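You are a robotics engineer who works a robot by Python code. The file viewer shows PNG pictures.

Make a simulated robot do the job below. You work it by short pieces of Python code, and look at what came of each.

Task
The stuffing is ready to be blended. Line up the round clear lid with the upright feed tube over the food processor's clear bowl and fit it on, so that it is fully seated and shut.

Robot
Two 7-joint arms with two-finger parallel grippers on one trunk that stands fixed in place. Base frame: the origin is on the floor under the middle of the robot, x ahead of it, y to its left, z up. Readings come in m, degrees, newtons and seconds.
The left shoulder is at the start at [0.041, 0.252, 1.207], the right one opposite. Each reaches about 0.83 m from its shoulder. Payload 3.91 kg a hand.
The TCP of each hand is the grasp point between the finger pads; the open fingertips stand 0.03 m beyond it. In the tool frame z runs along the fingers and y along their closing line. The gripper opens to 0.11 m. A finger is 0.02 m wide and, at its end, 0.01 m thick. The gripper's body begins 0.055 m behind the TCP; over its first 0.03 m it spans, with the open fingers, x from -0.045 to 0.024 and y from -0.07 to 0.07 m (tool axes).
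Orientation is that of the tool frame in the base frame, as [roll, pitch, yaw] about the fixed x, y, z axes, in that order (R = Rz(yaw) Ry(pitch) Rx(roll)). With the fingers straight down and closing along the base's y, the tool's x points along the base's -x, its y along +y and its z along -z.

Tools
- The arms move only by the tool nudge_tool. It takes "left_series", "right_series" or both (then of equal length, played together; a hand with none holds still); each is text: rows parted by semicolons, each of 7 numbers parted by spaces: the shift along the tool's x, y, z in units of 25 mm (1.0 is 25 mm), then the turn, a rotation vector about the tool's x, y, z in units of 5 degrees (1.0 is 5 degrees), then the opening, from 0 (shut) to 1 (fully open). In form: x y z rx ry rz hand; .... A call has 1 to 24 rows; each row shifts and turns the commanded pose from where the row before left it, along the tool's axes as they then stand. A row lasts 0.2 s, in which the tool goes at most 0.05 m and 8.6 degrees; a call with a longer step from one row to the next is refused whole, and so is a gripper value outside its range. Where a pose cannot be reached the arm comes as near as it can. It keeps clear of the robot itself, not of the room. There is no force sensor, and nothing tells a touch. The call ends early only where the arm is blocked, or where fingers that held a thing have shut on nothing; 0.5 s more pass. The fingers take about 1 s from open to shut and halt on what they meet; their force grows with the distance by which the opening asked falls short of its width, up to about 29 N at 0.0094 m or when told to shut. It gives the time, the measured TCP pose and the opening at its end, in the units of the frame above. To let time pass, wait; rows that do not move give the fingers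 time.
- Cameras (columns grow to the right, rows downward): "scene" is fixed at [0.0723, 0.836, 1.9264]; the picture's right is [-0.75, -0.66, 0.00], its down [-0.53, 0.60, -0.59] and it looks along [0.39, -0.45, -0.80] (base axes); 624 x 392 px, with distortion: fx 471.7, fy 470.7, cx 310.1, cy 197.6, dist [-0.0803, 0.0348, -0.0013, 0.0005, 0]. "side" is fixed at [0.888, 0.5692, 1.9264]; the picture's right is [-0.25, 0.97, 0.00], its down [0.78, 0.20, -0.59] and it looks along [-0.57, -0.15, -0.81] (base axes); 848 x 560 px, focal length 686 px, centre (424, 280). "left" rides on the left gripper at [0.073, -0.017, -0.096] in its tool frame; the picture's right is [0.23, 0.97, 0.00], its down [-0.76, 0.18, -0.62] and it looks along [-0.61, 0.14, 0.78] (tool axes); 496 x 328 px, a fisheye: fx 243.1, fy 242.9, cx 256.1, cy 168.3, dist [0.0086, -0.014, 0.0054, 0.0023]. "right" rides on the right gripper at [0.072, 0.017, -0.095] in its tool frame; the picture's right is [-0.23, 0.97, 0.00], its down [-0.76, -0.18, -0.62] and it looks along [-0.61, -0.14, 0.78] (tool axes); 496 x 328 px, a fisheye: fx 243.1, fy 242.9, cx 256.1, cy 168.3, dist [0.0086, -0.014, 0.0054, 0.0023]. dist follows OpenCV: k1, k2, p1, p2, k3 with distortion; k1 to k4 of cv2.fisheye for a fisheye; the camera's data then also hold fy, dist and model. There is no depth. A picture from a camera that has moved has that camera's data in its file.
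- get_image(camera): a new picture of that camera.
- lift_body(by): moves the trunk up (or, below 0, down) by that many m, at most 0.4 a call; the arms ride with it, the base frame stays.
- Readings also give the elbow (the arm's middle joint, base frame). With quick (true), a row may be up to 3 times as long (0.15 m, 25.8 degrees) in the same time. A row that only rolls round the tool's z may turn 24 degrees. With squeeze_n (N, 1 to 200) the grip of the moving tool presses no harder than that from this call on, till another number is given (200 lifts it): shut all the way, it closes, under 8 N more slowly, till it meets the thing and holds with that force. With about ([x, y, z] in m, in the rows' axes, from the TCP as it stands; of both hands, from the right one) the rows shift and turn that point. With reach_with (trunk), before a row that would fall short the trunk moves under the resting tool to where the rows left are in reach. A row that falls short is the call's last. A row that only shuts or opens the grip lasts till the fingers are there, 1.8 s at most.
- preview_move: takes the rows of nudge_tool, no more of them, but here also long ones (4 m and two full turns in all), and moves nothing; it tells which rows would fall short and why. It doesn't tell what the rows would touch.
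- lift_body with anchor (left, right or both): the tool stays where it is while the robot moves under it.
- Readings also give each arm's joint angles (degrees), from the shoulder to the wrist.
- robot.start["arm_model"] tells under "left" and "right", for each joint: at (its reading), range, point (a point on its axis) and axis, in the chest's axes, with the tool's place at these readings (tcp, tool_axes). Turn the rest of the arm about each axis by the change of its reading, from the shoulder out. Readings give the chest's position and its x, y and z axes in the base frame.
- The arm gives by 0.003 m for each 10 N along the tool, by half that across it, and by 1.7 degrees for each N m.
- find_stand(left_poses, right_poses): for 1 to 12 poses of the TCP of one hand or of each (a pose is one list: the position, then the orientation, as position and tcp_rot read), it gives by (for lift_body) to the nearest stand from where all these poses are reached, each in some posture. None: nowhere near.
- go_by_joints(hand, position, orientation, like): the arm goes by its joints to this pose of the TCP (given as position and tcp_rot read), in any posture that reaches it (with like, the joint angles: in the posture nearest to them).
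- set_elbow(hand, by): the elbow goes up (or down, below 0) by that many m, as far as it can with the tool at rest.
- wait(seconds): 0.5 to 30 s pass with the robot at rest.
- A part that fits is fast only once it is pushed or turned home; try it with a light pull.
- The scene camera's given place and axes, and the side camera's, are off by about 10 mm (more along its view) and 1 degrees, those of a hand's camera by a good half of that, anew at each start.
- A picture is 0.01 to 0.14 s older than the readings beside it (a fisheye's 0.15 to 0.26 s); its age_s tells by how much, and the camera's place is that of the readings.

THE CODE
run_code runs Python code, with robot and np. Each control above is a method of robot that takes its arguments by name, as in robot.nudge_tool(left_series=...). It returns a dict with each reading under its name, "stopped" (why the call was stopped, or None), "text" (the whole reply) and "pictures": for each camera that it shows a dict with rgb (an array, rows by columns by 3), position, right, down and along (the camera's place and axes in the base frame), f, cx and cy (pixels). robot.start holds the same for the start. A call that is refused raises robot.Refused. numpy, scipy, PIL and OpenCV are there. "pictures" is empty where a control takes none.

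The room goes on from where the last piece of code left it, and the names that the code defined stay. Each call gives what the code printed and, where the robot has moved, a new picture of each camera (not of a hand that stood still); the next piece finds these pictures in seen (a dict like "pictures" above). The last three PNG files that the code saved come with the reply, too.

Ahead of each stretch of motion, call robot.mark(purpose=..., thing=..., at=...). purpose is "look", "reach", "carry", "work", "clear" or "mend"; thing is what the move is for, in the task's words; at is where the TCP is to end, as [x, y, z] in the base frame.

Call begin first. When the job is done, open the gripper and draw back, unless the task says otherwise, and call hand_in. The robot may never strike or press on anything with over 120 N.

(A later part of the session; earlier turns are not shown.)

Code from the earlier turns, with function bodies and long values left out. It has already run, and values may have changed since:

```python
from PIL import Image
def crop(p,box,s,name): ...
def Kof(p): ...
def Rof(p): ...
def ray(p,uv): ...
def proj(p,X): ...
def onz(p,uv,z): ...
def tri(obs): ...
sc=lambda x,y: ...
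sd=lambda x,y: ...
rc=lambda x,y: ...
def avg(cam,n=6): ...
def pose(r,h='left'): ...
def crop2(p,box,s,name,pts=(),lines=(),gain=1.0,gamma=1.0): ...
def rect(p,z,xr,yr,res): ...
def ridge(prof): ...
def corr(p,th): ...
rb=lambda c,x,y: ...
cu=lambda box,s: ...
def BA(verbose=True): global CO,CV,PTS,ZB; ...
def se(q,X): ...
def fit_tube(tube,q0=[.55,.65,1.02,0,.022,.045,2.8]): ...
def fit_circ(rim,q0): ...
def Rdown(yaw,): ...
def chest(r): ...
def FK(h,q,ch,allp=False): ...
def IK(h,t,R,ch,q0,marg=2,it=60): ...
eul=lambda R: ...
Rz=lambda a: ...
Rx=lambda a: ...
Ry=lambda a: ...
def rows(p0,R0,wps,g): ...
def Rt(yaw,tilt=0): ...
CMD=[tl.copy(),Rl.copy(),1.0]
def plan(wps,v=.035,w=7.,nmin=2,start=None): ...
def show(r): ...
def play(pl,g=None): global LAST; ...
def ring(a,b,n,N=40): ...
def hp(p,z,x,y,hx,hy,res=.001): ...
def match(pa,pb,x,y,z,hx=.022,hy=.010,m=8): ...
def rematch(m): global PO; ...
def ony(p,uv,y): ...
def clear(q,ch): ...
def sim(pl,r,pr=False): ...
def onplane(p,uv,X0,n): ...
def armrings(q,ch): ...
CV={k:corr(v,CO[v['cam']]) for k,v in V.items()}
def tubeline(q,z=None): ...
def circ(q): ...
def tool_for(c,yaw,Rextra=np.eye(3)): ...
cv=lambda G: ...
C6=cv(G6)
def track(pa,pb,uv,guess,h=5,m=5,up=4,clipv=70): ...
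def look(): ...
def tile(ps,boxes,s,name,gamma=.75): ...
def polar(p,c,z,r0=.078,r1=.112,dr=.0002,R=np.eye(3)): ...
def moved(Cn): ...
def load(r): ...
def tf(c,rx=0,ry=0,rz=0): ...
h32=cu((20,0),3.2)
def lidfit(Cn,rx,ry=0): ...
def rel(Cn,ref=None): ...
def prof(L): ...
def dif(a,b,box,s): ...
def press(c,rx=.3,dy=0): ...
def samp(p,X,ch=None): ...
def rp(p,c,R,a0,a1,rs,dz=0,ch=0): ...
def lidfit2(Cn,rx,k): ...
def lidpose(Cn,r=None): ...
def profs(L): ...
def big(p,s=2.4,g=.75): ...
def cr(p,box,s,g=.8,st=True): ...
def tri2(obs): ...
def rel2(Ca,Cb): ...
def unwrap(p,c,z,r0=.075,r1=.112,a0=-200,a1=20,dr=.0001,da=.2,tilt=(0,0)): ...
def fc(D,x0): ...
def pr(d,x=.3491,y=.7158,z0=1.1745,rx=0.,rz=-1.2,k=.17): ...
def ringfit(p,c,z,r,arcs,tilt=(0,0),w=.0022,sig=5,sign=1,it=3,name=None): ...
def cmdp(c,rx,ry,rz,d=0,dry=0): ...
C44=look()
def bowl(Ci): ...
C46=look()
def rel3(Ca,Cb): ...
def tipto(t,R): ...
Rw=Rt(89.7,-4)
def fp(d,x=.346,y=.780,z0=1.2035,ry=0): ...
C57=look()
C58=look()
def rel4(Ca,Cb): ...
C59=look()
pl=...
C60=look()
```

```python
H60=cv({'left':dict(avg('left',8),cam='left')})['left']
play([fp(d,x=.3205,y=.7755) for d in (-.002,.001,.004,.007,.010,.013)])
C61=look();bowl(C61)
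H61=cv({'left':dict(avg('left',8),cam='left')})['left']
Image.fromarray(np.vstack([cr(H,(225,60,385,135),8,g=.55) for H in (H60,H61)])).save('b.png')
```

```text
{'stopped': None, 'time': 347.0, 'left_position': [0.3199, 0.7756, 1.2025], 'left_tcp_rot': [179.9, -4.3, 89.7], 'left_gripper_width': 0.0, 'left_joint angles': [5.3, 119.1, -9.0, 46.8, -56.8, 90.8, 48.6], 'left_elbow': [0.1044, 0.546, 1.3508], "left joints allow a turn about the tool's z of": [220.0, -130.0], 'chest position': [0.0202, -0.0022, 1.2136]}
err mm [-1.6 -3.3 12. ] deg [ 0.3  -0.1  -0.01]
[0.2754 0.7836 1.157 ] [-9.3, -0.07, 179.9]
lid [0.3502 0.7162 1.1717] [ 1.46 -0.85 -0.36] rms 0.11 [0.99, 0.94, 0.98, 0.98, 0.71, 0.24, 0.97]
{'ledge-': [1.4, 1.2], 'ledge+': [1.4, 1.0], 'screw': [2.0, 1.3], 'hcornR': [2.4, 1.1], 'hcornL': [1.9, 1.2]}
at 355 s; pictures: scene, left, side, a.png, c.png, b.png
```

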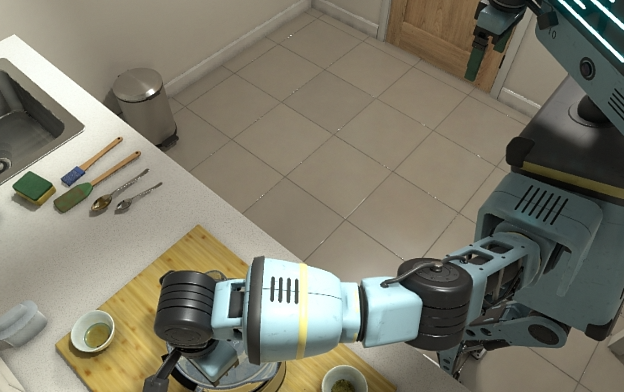

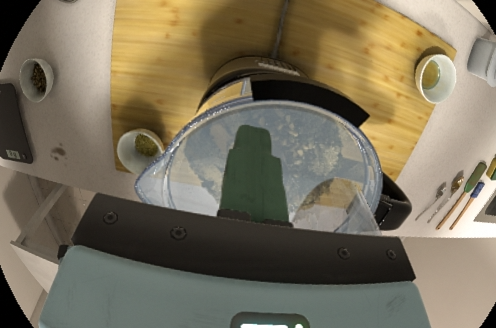

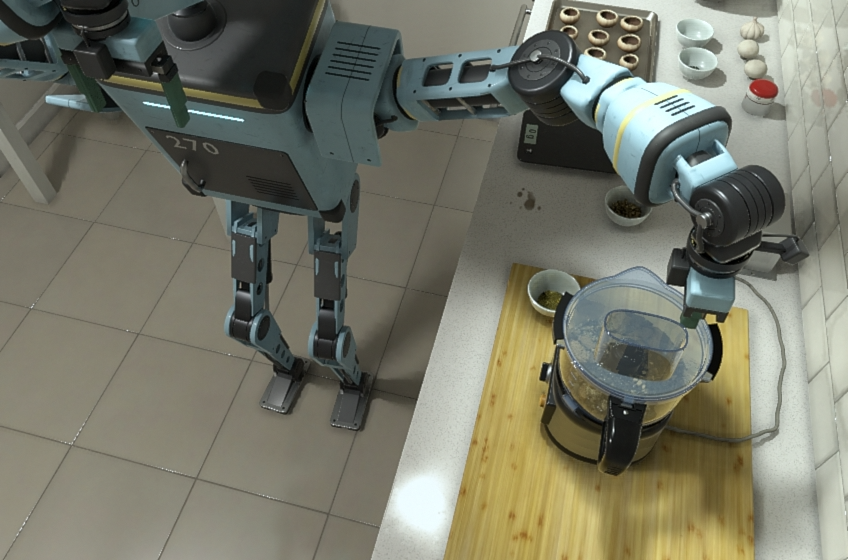

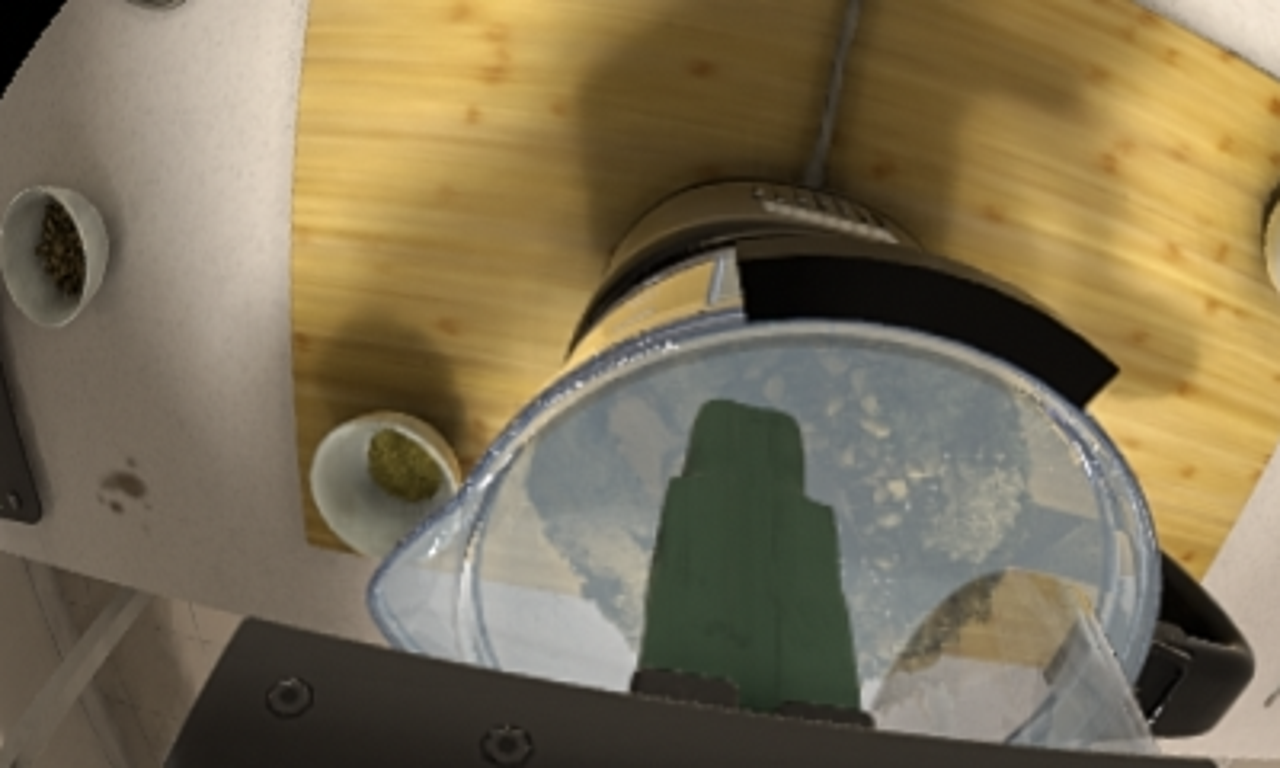

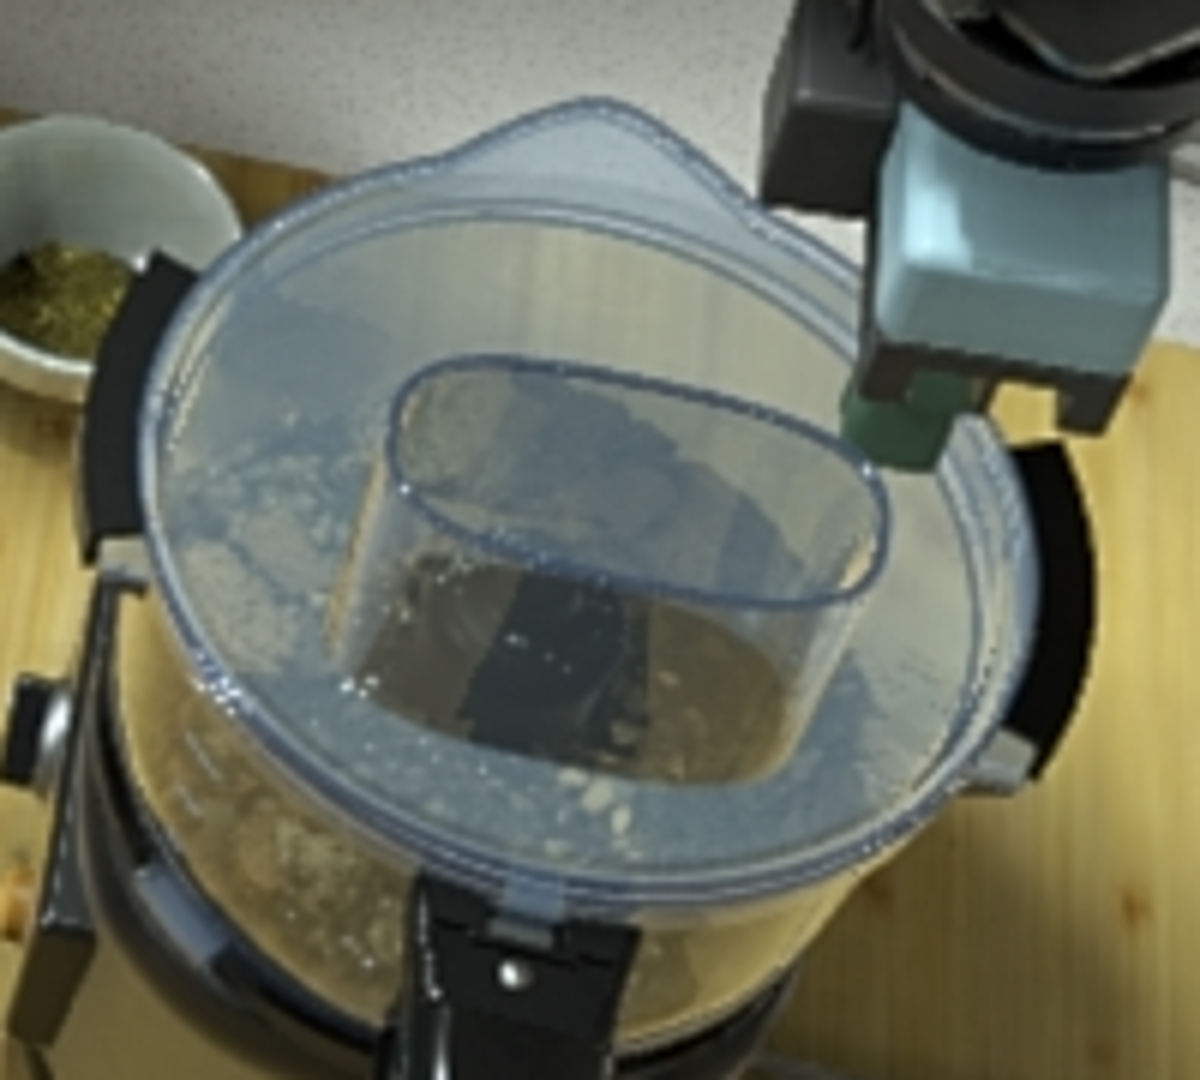

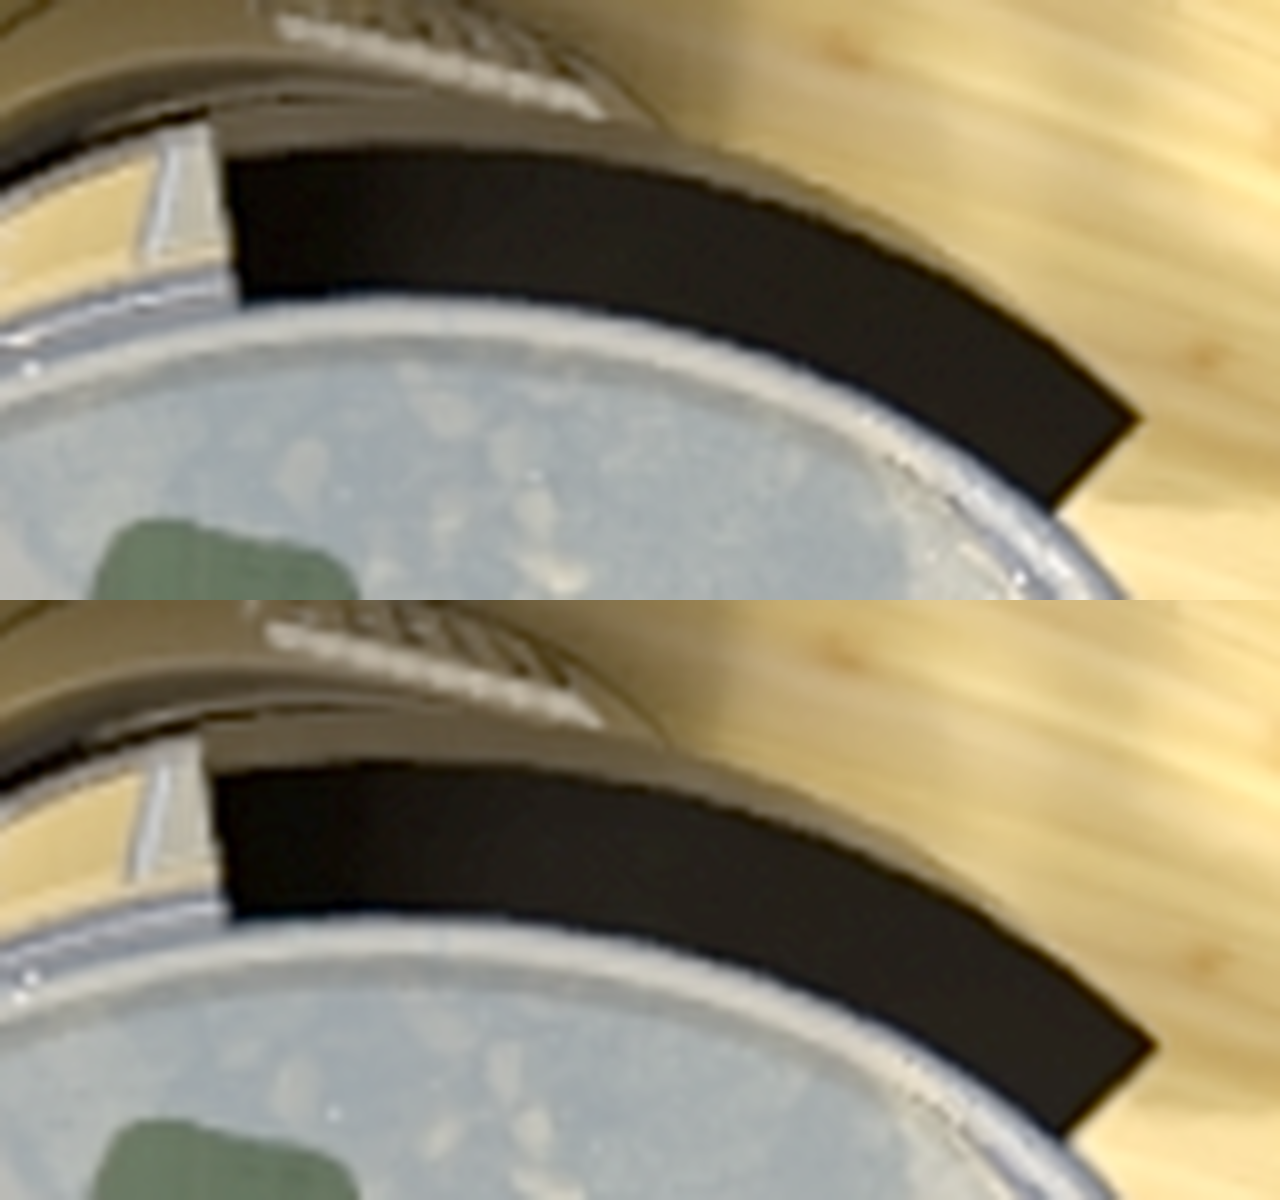

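```python
play([fp(d,x=.3205,y=.7755) for d in (.0145,.016,.0173,.0186,.0198,.021,.0221,.0232)])
C62=look();bowl(C62)
```

```text
{'stopped': None, 'time': 361.3, 'left_position': [0.3203, 0.7757, 1.2022], 'left_tcp_rot': [179.6, -4.3, 89.7], 'left_gripper_width': 0.0, 'left_joint angles': [4.5, 118.9, -8.5, 46.0, -56.6, 90.6, 48.0], 'left_elbow': [0.1065, 0.5476, 1.3515], "left joints allow a turn about the tool's z of": [220.0, -130.0], 'chest position': [0.0204, -0.0039, 1.2131]}
err mm [-2.1 -5.8 21.9] deg [ 0.3  -0.4  -0.03]
[0.276  0.7837 1.1565] [-9.3, 0.23, 179.88]
lid [0.3503 0.7163 1.1712] [ 1.52 -0.57 -0.72] rms 0.1 [0.99, 0.93, 0.97, 0.97, 0.73, 0.0, 0.97]
{'ledge-': [1.4, 1.0], 'ledge+': [1.4, 1.2], 'screw': [1.8, 1.3], 'hcornR': [1.8, 1.2], 'hcornL': [1.9, 1.3]}
at 365 s; pictures: scene, side, a.png, b.png, c.png
```

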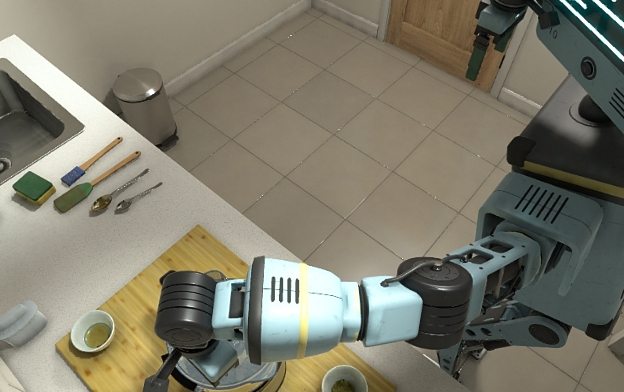

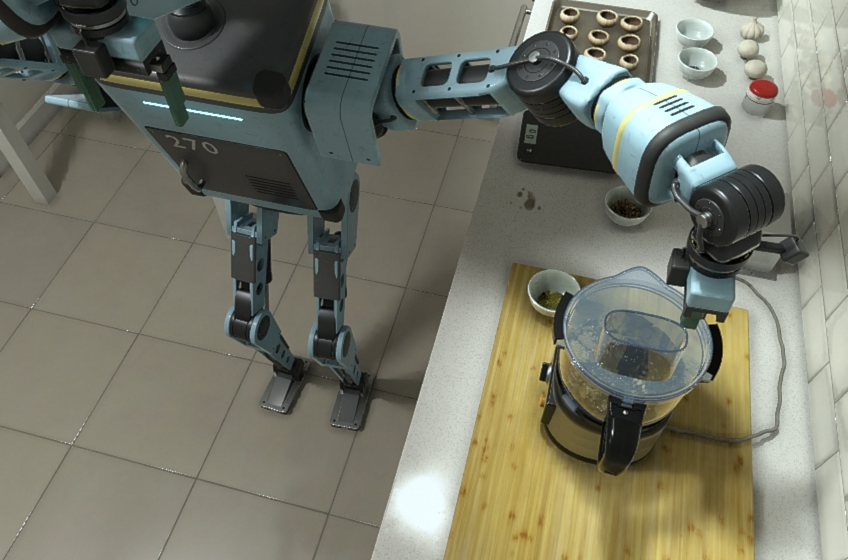

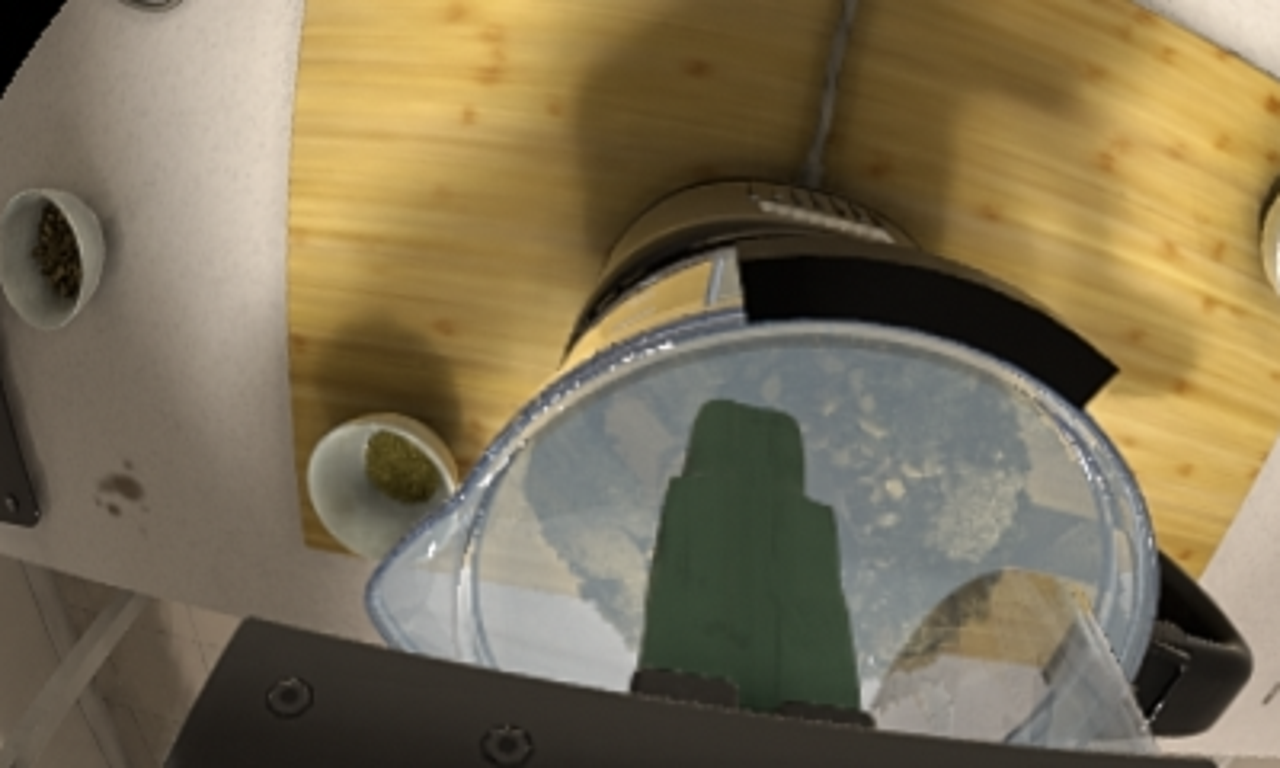

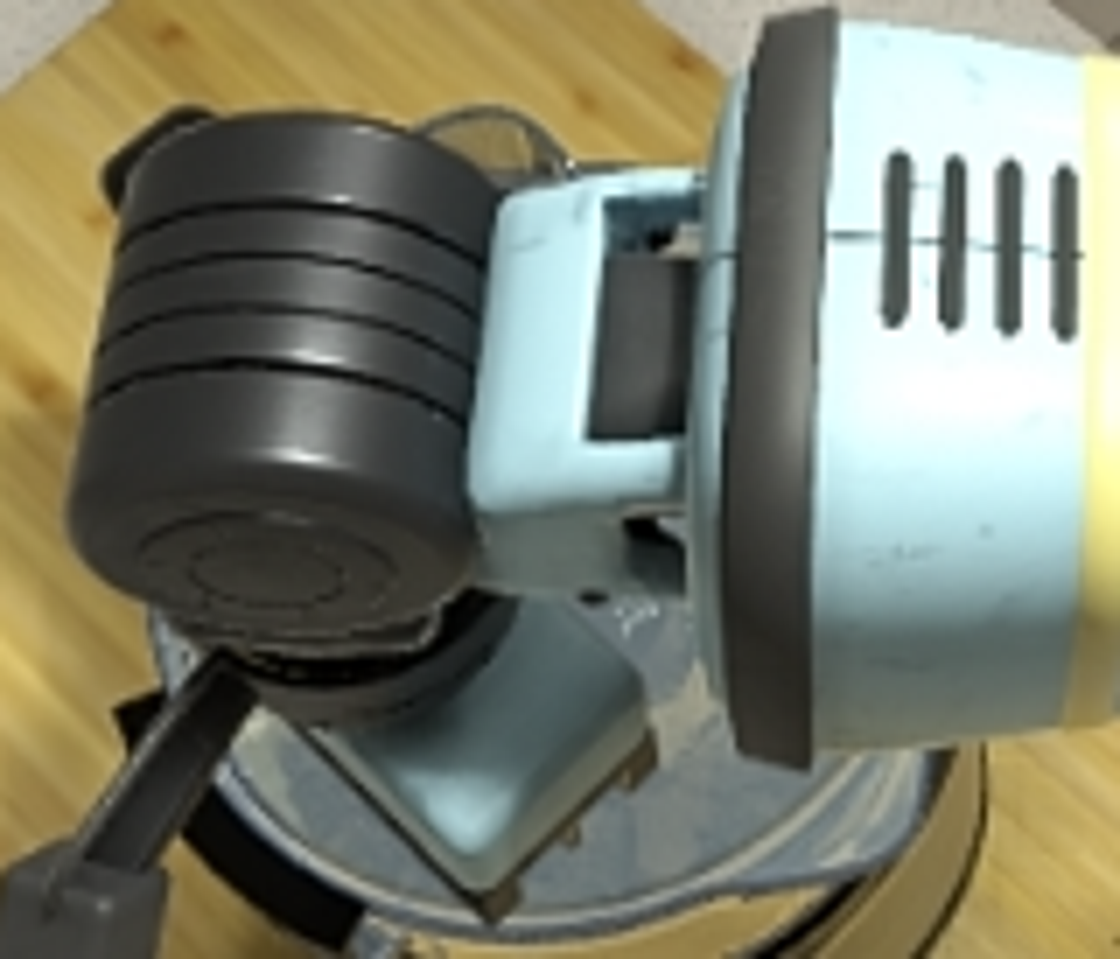

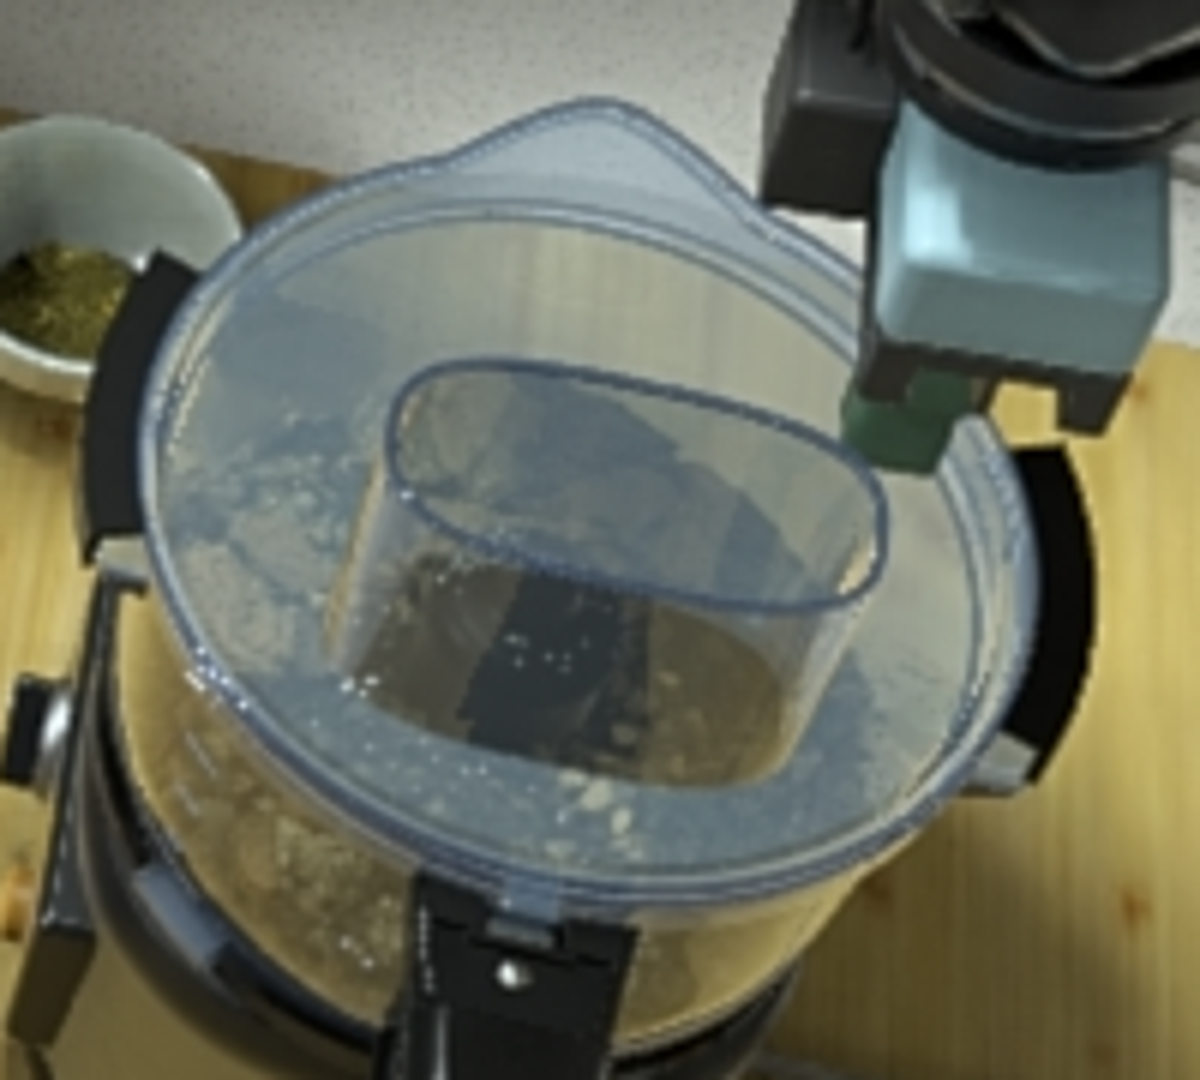

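```python
robot.mark(purpose="clear",thing="round clear lid",at=[.3205,.7745,1.212])
play([fp(d,x=.3205,y=.7755) for d in (.019,.013,.007)]+[(np.array([.3205,.775,1.2025]),Rw),(np.array([.3205,.7745,1.208]),Rw),(np.array([.3205,.7745,1.212]),Rw)])
C63=look();bowl(C63)
S63=cv({'side':dict(avg('side',10),cam='side')})['side']
Image.fromarray(np.vstack([np.hstack([cr(p,(600,380,652,424),12,g=.5) for p in (CV['side0'],C6['side'])]),np.hstack([cr(p,(600,380,652,424),12,g=.5) for p in (C46['side'],S63)])])).save('a.png')
Image.fromarray(np.hstack([cr(CV['left5'],(65,45,145,100),8,g=.6),cr(C44['left'],(310,110,390,165),8,g=.45)])).save('b.png')
Image.fromarray(np.hstack([cr(CV['side5'],(435,370,465,400),20,g=1),cr(CV['scene0'],(170,280,200,310),20,g=.45)])).save('c.png')
```

```text
{'stopped': None, 'time': 368.1, 'left_position': [0.3182, 0.7735, 1.2123], 'left_tcp_rot': [-179.8, -4.2, 89.7], 'left_gripper_width': 0.0, 'left_joint angles': [6.1, 120.0, -9.4, 46.8, -56.5, 91.9, 48.7], 'left_elbow': [0.1024, 0.542, 1.3577], "left joints allow a turn about the tool's z of": [220.0, -130.0], 'chest position': [0.0215, -0.0, 1.2127]}
err mm [-2.3 -1.   0.3] deg [0.2  0.2  0.01]
[0.2734 0.7814 1.1671] [-9.2, -0.37, 179.93]
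lid [0.3502 0.7163 1.1723] [ 0.82 -0.29 -0.57] rms 0.1 [1.0, 0.94, 0.98, 0.98, 0.54, 0.0, 0.97]
{'ledge-': [1.4, 1.0], 'ledge+': [1.2, 1.1], 'screw': [1.5, 1.1], 'hcornR': [1.8, 1.0], 'hcornL': [1.7, 1.4]}
at 369 s; pictures: scene, right, left, side, a.png, b.png, c.png
```

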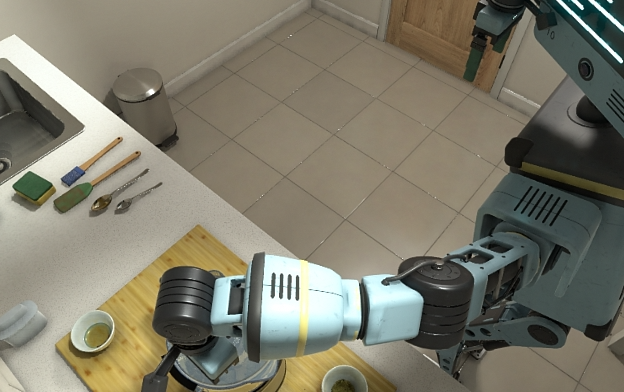

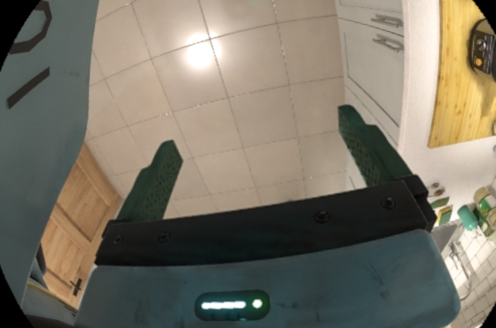

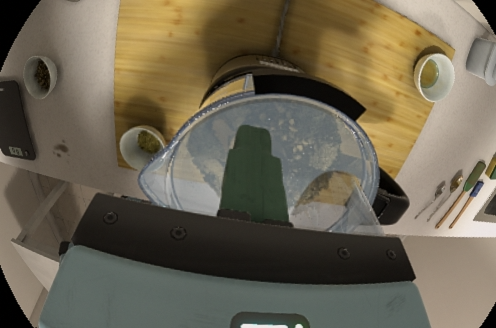

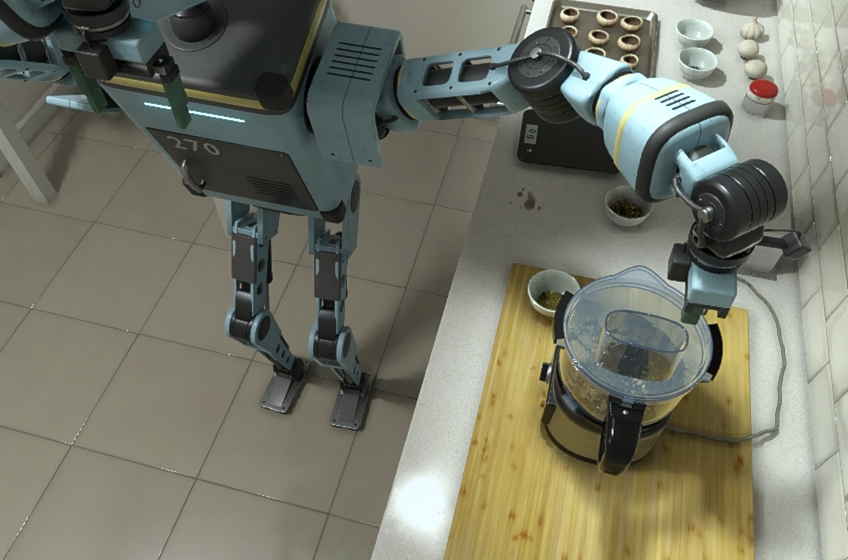

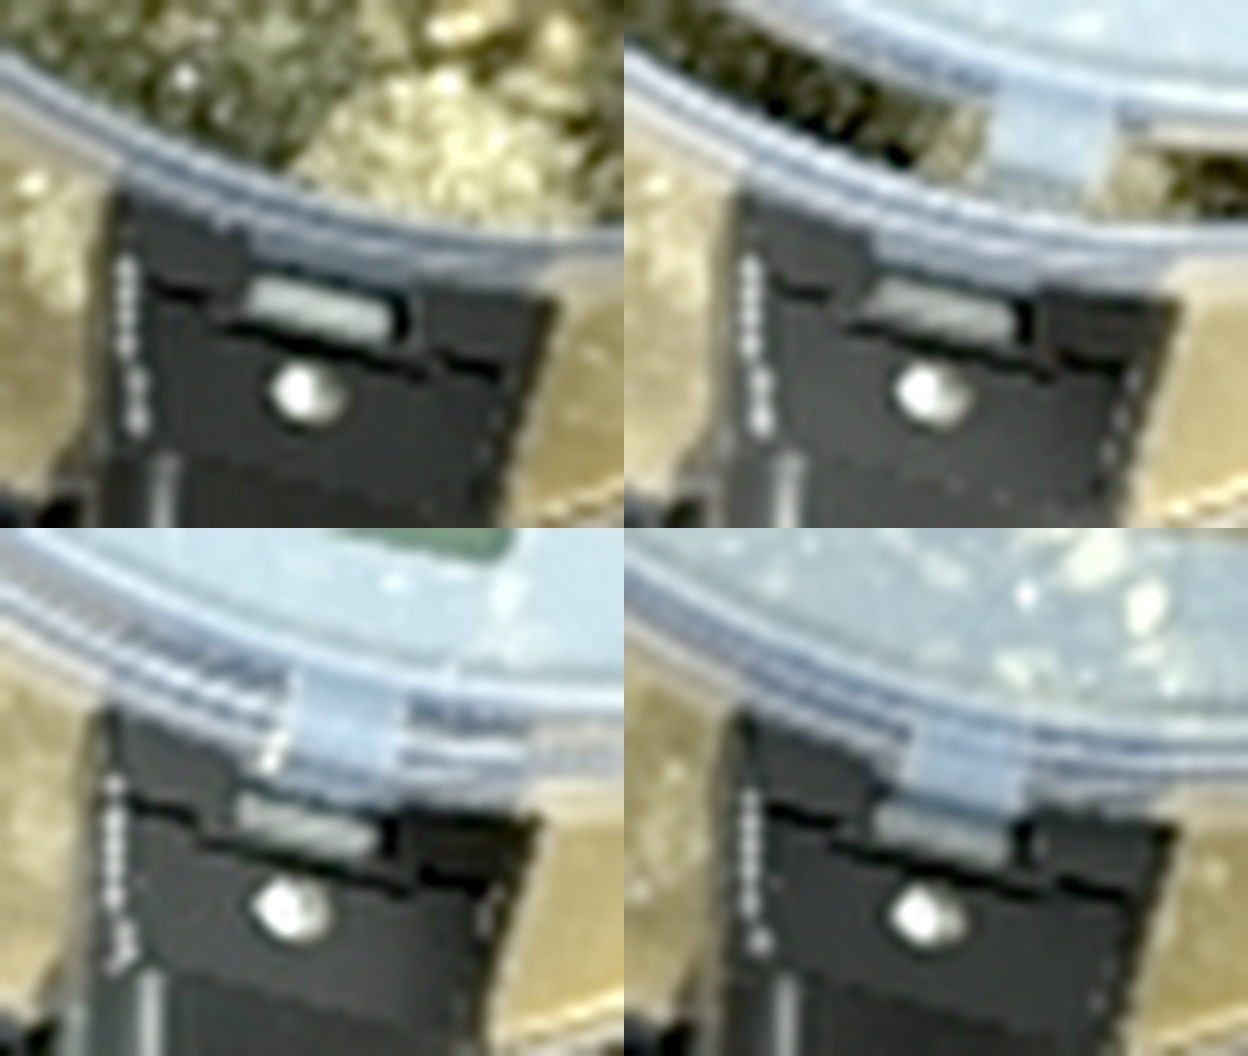

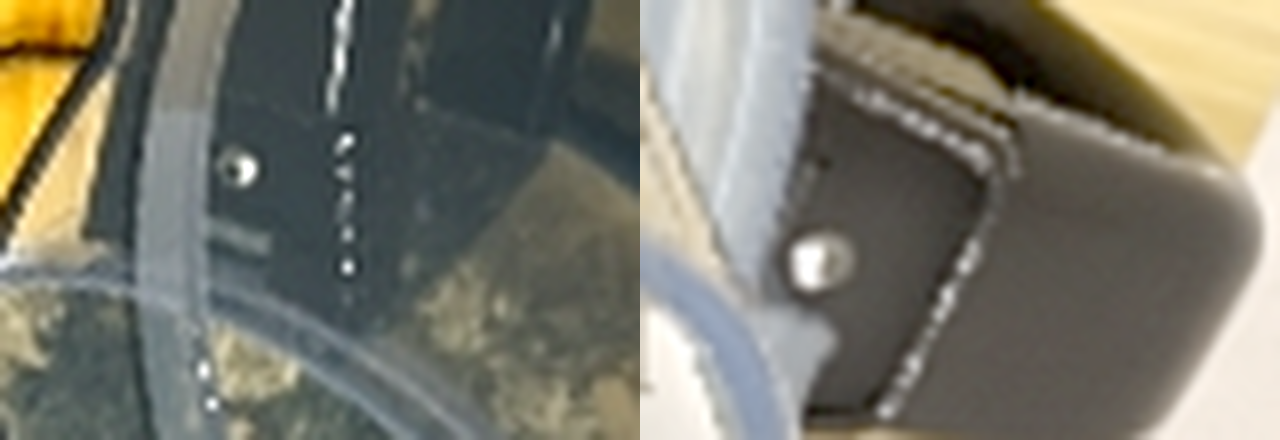

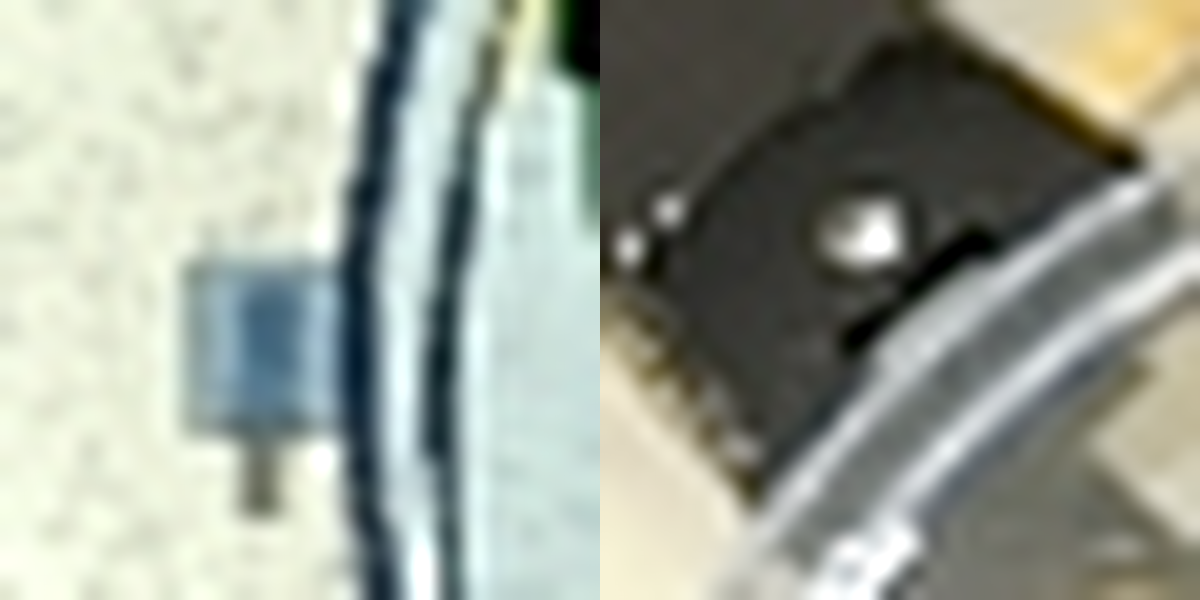

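```python
def s6(x,y): return np.array([540+x/6-.5,250+y/6-.5])
FT={'c-far':(s6(155,250),5,70),'c-near':(s6(105,535),4,70),'c+near':(s6(1030,745),5,70),'tubeL':(s6(398,440),7,255),'tubeB':(s6(760,610),7,255),'spout':(s6(600,96),4,255),'ledge-':(s6(125,578),2,255),'screw':(s6(514,973),3,255)}
print(list(FT))
for i in range(47,64):
    Ci=globals()['C%d'%i]
    print(i,' '.join('(%5.2f %5.2f)'%tuple(track(C60['side'],Ci['side'],u,u,h=h,m=5,up=12,clipv=cl)[0]-u) for u,h,cl in FT.values()))
Image.fromarray(np.vstack([np.hstack([cr(globals()['C%d'%i]['side'],(548,326,574,352),12,g=.6,st=False) for i in L]) for L in ((52,53,54,55),(56,57,58,59),(60,61,62,63))])).save('a.png')
```

```text
['c-far', 'c-near', 'c+near', 'tubeL', 'tubeB', 'spout', 'ledge-', 'screw']
47 (-0.33 -1.75) (-1.00 -2.33) (-1.58  0.17) ( 0.00 -2.17) ( 1.33  3.42) (-4.33  0.33) (-1.00 -0.42) (-1.25 -0.50)
48 (-0.50 -1.58) (-1.00 -2.00) (-1.42 -0.08) ( 0.17 -2.00) ( 1.25  3.92) (-5.00  0.25) (-0.17 -0.33) (-1.25 -0.42)
49 (-0.67 -1.33) (-0.92 -1.83) (-1.08 -0.83) (-0.17 -2.50) ( 1.00  3.25) (-5.00  0.17) ( 0.00 -0.25) (-1.25 -0.42)
50 ( 0.33 -1.58) (-0.25 -2.00) (-0.58  0.00) ( 0.92 -2.00) ( 2.00  4.25) (-5.00  0.25) (-0.75 -0.83) (-1.00 -0.42)
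51 ( 1.17 -1.25) ( 0.75 -1.67) ( 0.42  0.33) ( 2.50 -1.08) ( 4.00  4.83) (-2.00  0.08) ( 0.42 -0.42) ( 0.50 -0.17)
52 ( 0.08  0.08) (-0.17 -0.33) (-0.25  0.08) ( 0.00 -0.83) ( 1.42  5.00) (-5.00  1.42) ( 0.58 -0.08) (-0.08 -0.17)
53 ( 0.00  0.50) ( 0.00  0.00) ( 0.17 -0.58) ( 0.08 -0.92) ( 1.67  4.58) (-5.00  1.25) ( 0.08  0.08) ( 0.08  0.00)
54 ( 0.00  0.50) ( 0.17  0.08) ( 0.25 -0.67) ( 0.50 -0.83) (-5.00  3.25) (-5.00  1.33) ( 0.00  0.17) ( 0.25  0.00)
55 ( 0.17 -0.08) ( 0.25 -0.50) ( 0.33 -0.42) ( 1.17 -1.25) ( 3.00  4.50) (-3.33  0.42) ( 0.00  0.08) ( 0.33  0.08)
56 ( 0.17 -0.25) ( 0.33 -0.50) ( 0.25 -0.50) ( 1.08 -0.58) ( 0.25 -1.08) (-0.50  0.17) (-0.17  0.08) ( 0.42  0.00)
57 ( 0.17  0.25) ( 0.25  0.00) ( 0.25 -0.33) ( 1.00 -0.58) ( 0.67 -0.92) (-0.33  0.33) (-0.17  0.08) ( 0.33  0.08)
58 ( 0.08  0.58) ( 0.08  0.33) ( 0.17 -0.17) ( 0.25 -0.08) ( 0.08 -0.75) ( 0.25  0.75) ( 0.00  0.08) ( 0.25  0.00)
59 ( 0.17  0.58) ( 0.00  0.25) ( 0.08  0.08) ( 0.17 -0.17) ( 0.08 -0.42) ( 0.50  1.08) ( 0.00  0.08) ( 0.17  0.08)
60 ( 0.00  0.00) ( 0.00  0.00) ( 0.00  0.00) ( 0.00  0.00) ( 0.00  0.00) ( 0.00  0.00) ( 0.00  0.00) ( 0.00  0.00)
61 ( 0.08  0.58) ( 0.00 -0.50) ( 0.17 -0.33) ( 0.25 -1.25) (-2.42 -2.33) ( 0.50  1.50) ( 0.08  0.00) ( 0.00  0.08)
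62 ( 0.25  0.42) ( 0.00 -0.75) ( 0.00  0.17) ( 0.08 -0.92) (-1.58 -1.58) ( 0.08  1.33) ( 0.58 -0.08) (-0.25  0.08)
63 ( 0.42 -0.50) ( 0.17 -1.17) (-0.08  0.17) ( 0.75 -0.83) ( 0.17 -0.83) ( 0.00  0.33) ( 0.58 -0.08) (-0.42 -0.08)
at 369 s; pictures: a.png
```

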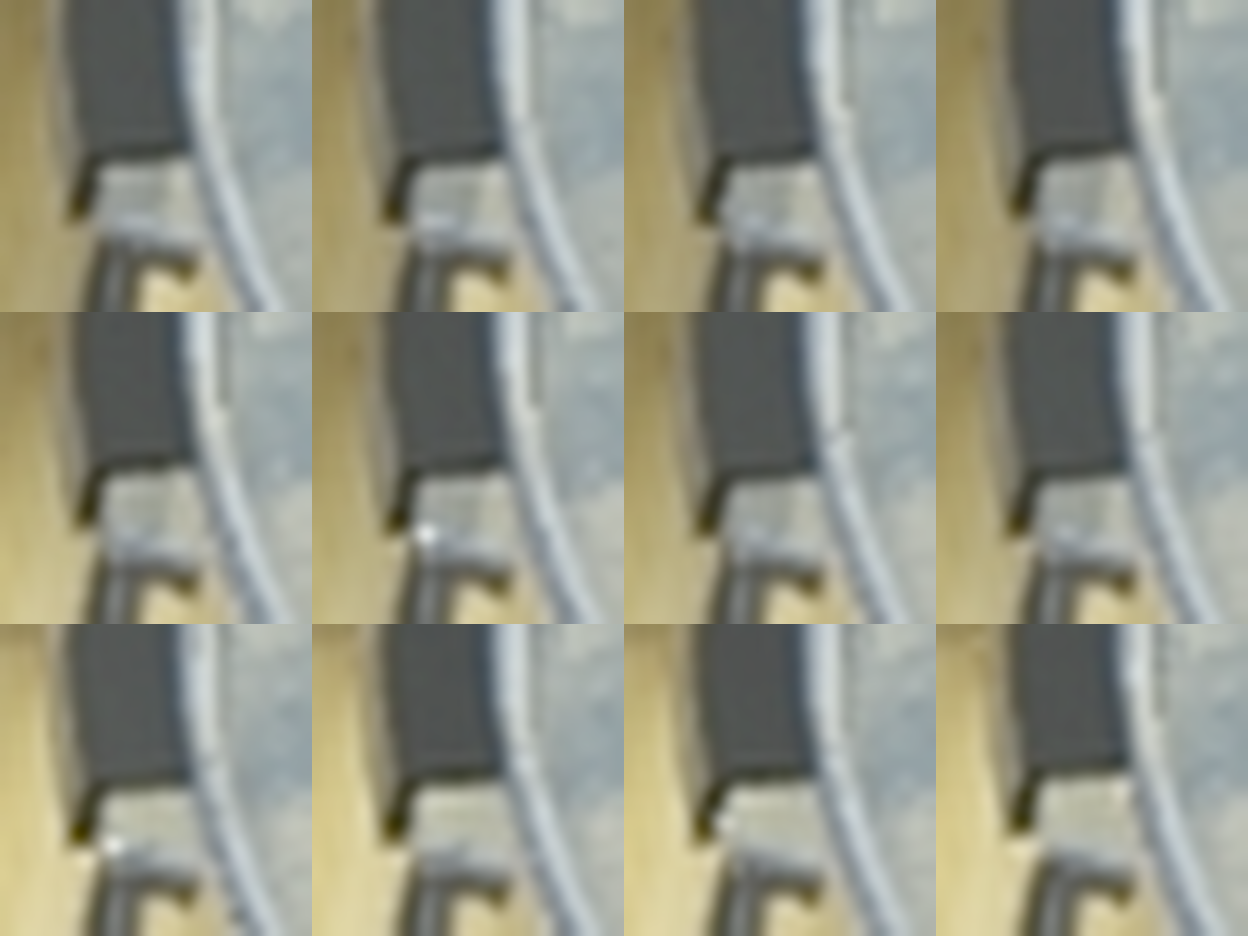

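```python
Rg=Rt(89.5,-.8);pG=np.array([.3952,.7158,1.2050])
W=[((.335,.787,1.191),-5.5),((.368,.803,1.196),-10),((.393,.801,1.198),-12),((.3955,.76,1.196),-9),((.3955,.724,1.184),-3)]
wps=[(tipto(t,Rt(89.6,a)),Rt(89.6,a)) for t,a in W]+[(pG,Rg)]
pl=plan(wps,v=.013)
gs=[float(np.clip((p[0]-.335)/.04*.7,0,.7)) for p,_ in pl]
print([(p.round(3).tolist(),round(g,2)) for (p,_),g in zip(pl,gs)])
robot.mark(purpose="mend",thing="round clear lid",at=[float(v) for v in pG])
r=robot.nudge_tool(left_series=rows(CMD[0],CMD[1],pl,gs));LAST=r;CMD[:]=[pG,Rg,.7];show(r)
GUESS=np.array([.350,.7162,1.1722])
C64=look();bowl(C64)
```

```text
[([0.324, 0.777, 1.214], 0.0), ([0.33, 0.782, 1.218], 0.0), ([0.341, 0.788, 1.221], 0.1), ([0.352, 0.794, 1.222], 0.3), ([0.364, 0.798, 1.224], 0.51), ([0.378, 0.798, 1.225], 0.7), ([0.391, 0.796, 1.226], 0.7), ([0.394, 0.791, 1.226], 0.7), ([0.395, 0.778, 1.225], 0.7), ([0.395, 0.762, 1.225], 0.7), ([0.395, 0.749, 1.223], 0.7), ([0.395, 0.736, 1.219], 0.7), ([0.395, 0.725, 1.214], 0.7), ([0.395, 0.719, 1.209], 0.7), ([0.395, 0.716, 1.205], 0.7)]
{'stopped': None, 'time': 371.4, 'left_position': [0.3835, 0.794, 1.2245], 'left_tcp_rot': [179.9, -11.6, 89.3], 'left_gripper_width': 0.0767, 'left_joint angles': [-31.7, 127.3, 6.8, 11.5, -44.8, 94.6, 36.2], 'left_elbow': [0.2158, 0.5124, 1.3115], 'left hand out of reach, approached as far as the arm can': 'row 7 (row 7: the arm is stretched; short by 0.007 m and 0.0 degrees)', "left joints allow a turn about the tool's z of": [210.0, -130.0], 'chest position': [0.0217, -0.0, 1.2125]}
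[0.3391 0.808  1.1804] [-16.6, -0.04, 179.51]
lid [0.3498 0.7163 1.1721] [ 1.51 -0.2  -0.6 ] rms 0.09 [0.99, 0.94, 0.15, 0.47, 0.96, 0.88, 0.98]
{'ledge-': [1.2, 1.0], 'ledge+': [-4.0, 0.6], 'screw': [1.5, 1.1], 'hcornR': [1.6, 1.0], 'hcornL': [1.7, 1.4]}
at 372 s; pictures: scene, left, side, a.png, b.png, c.png
```

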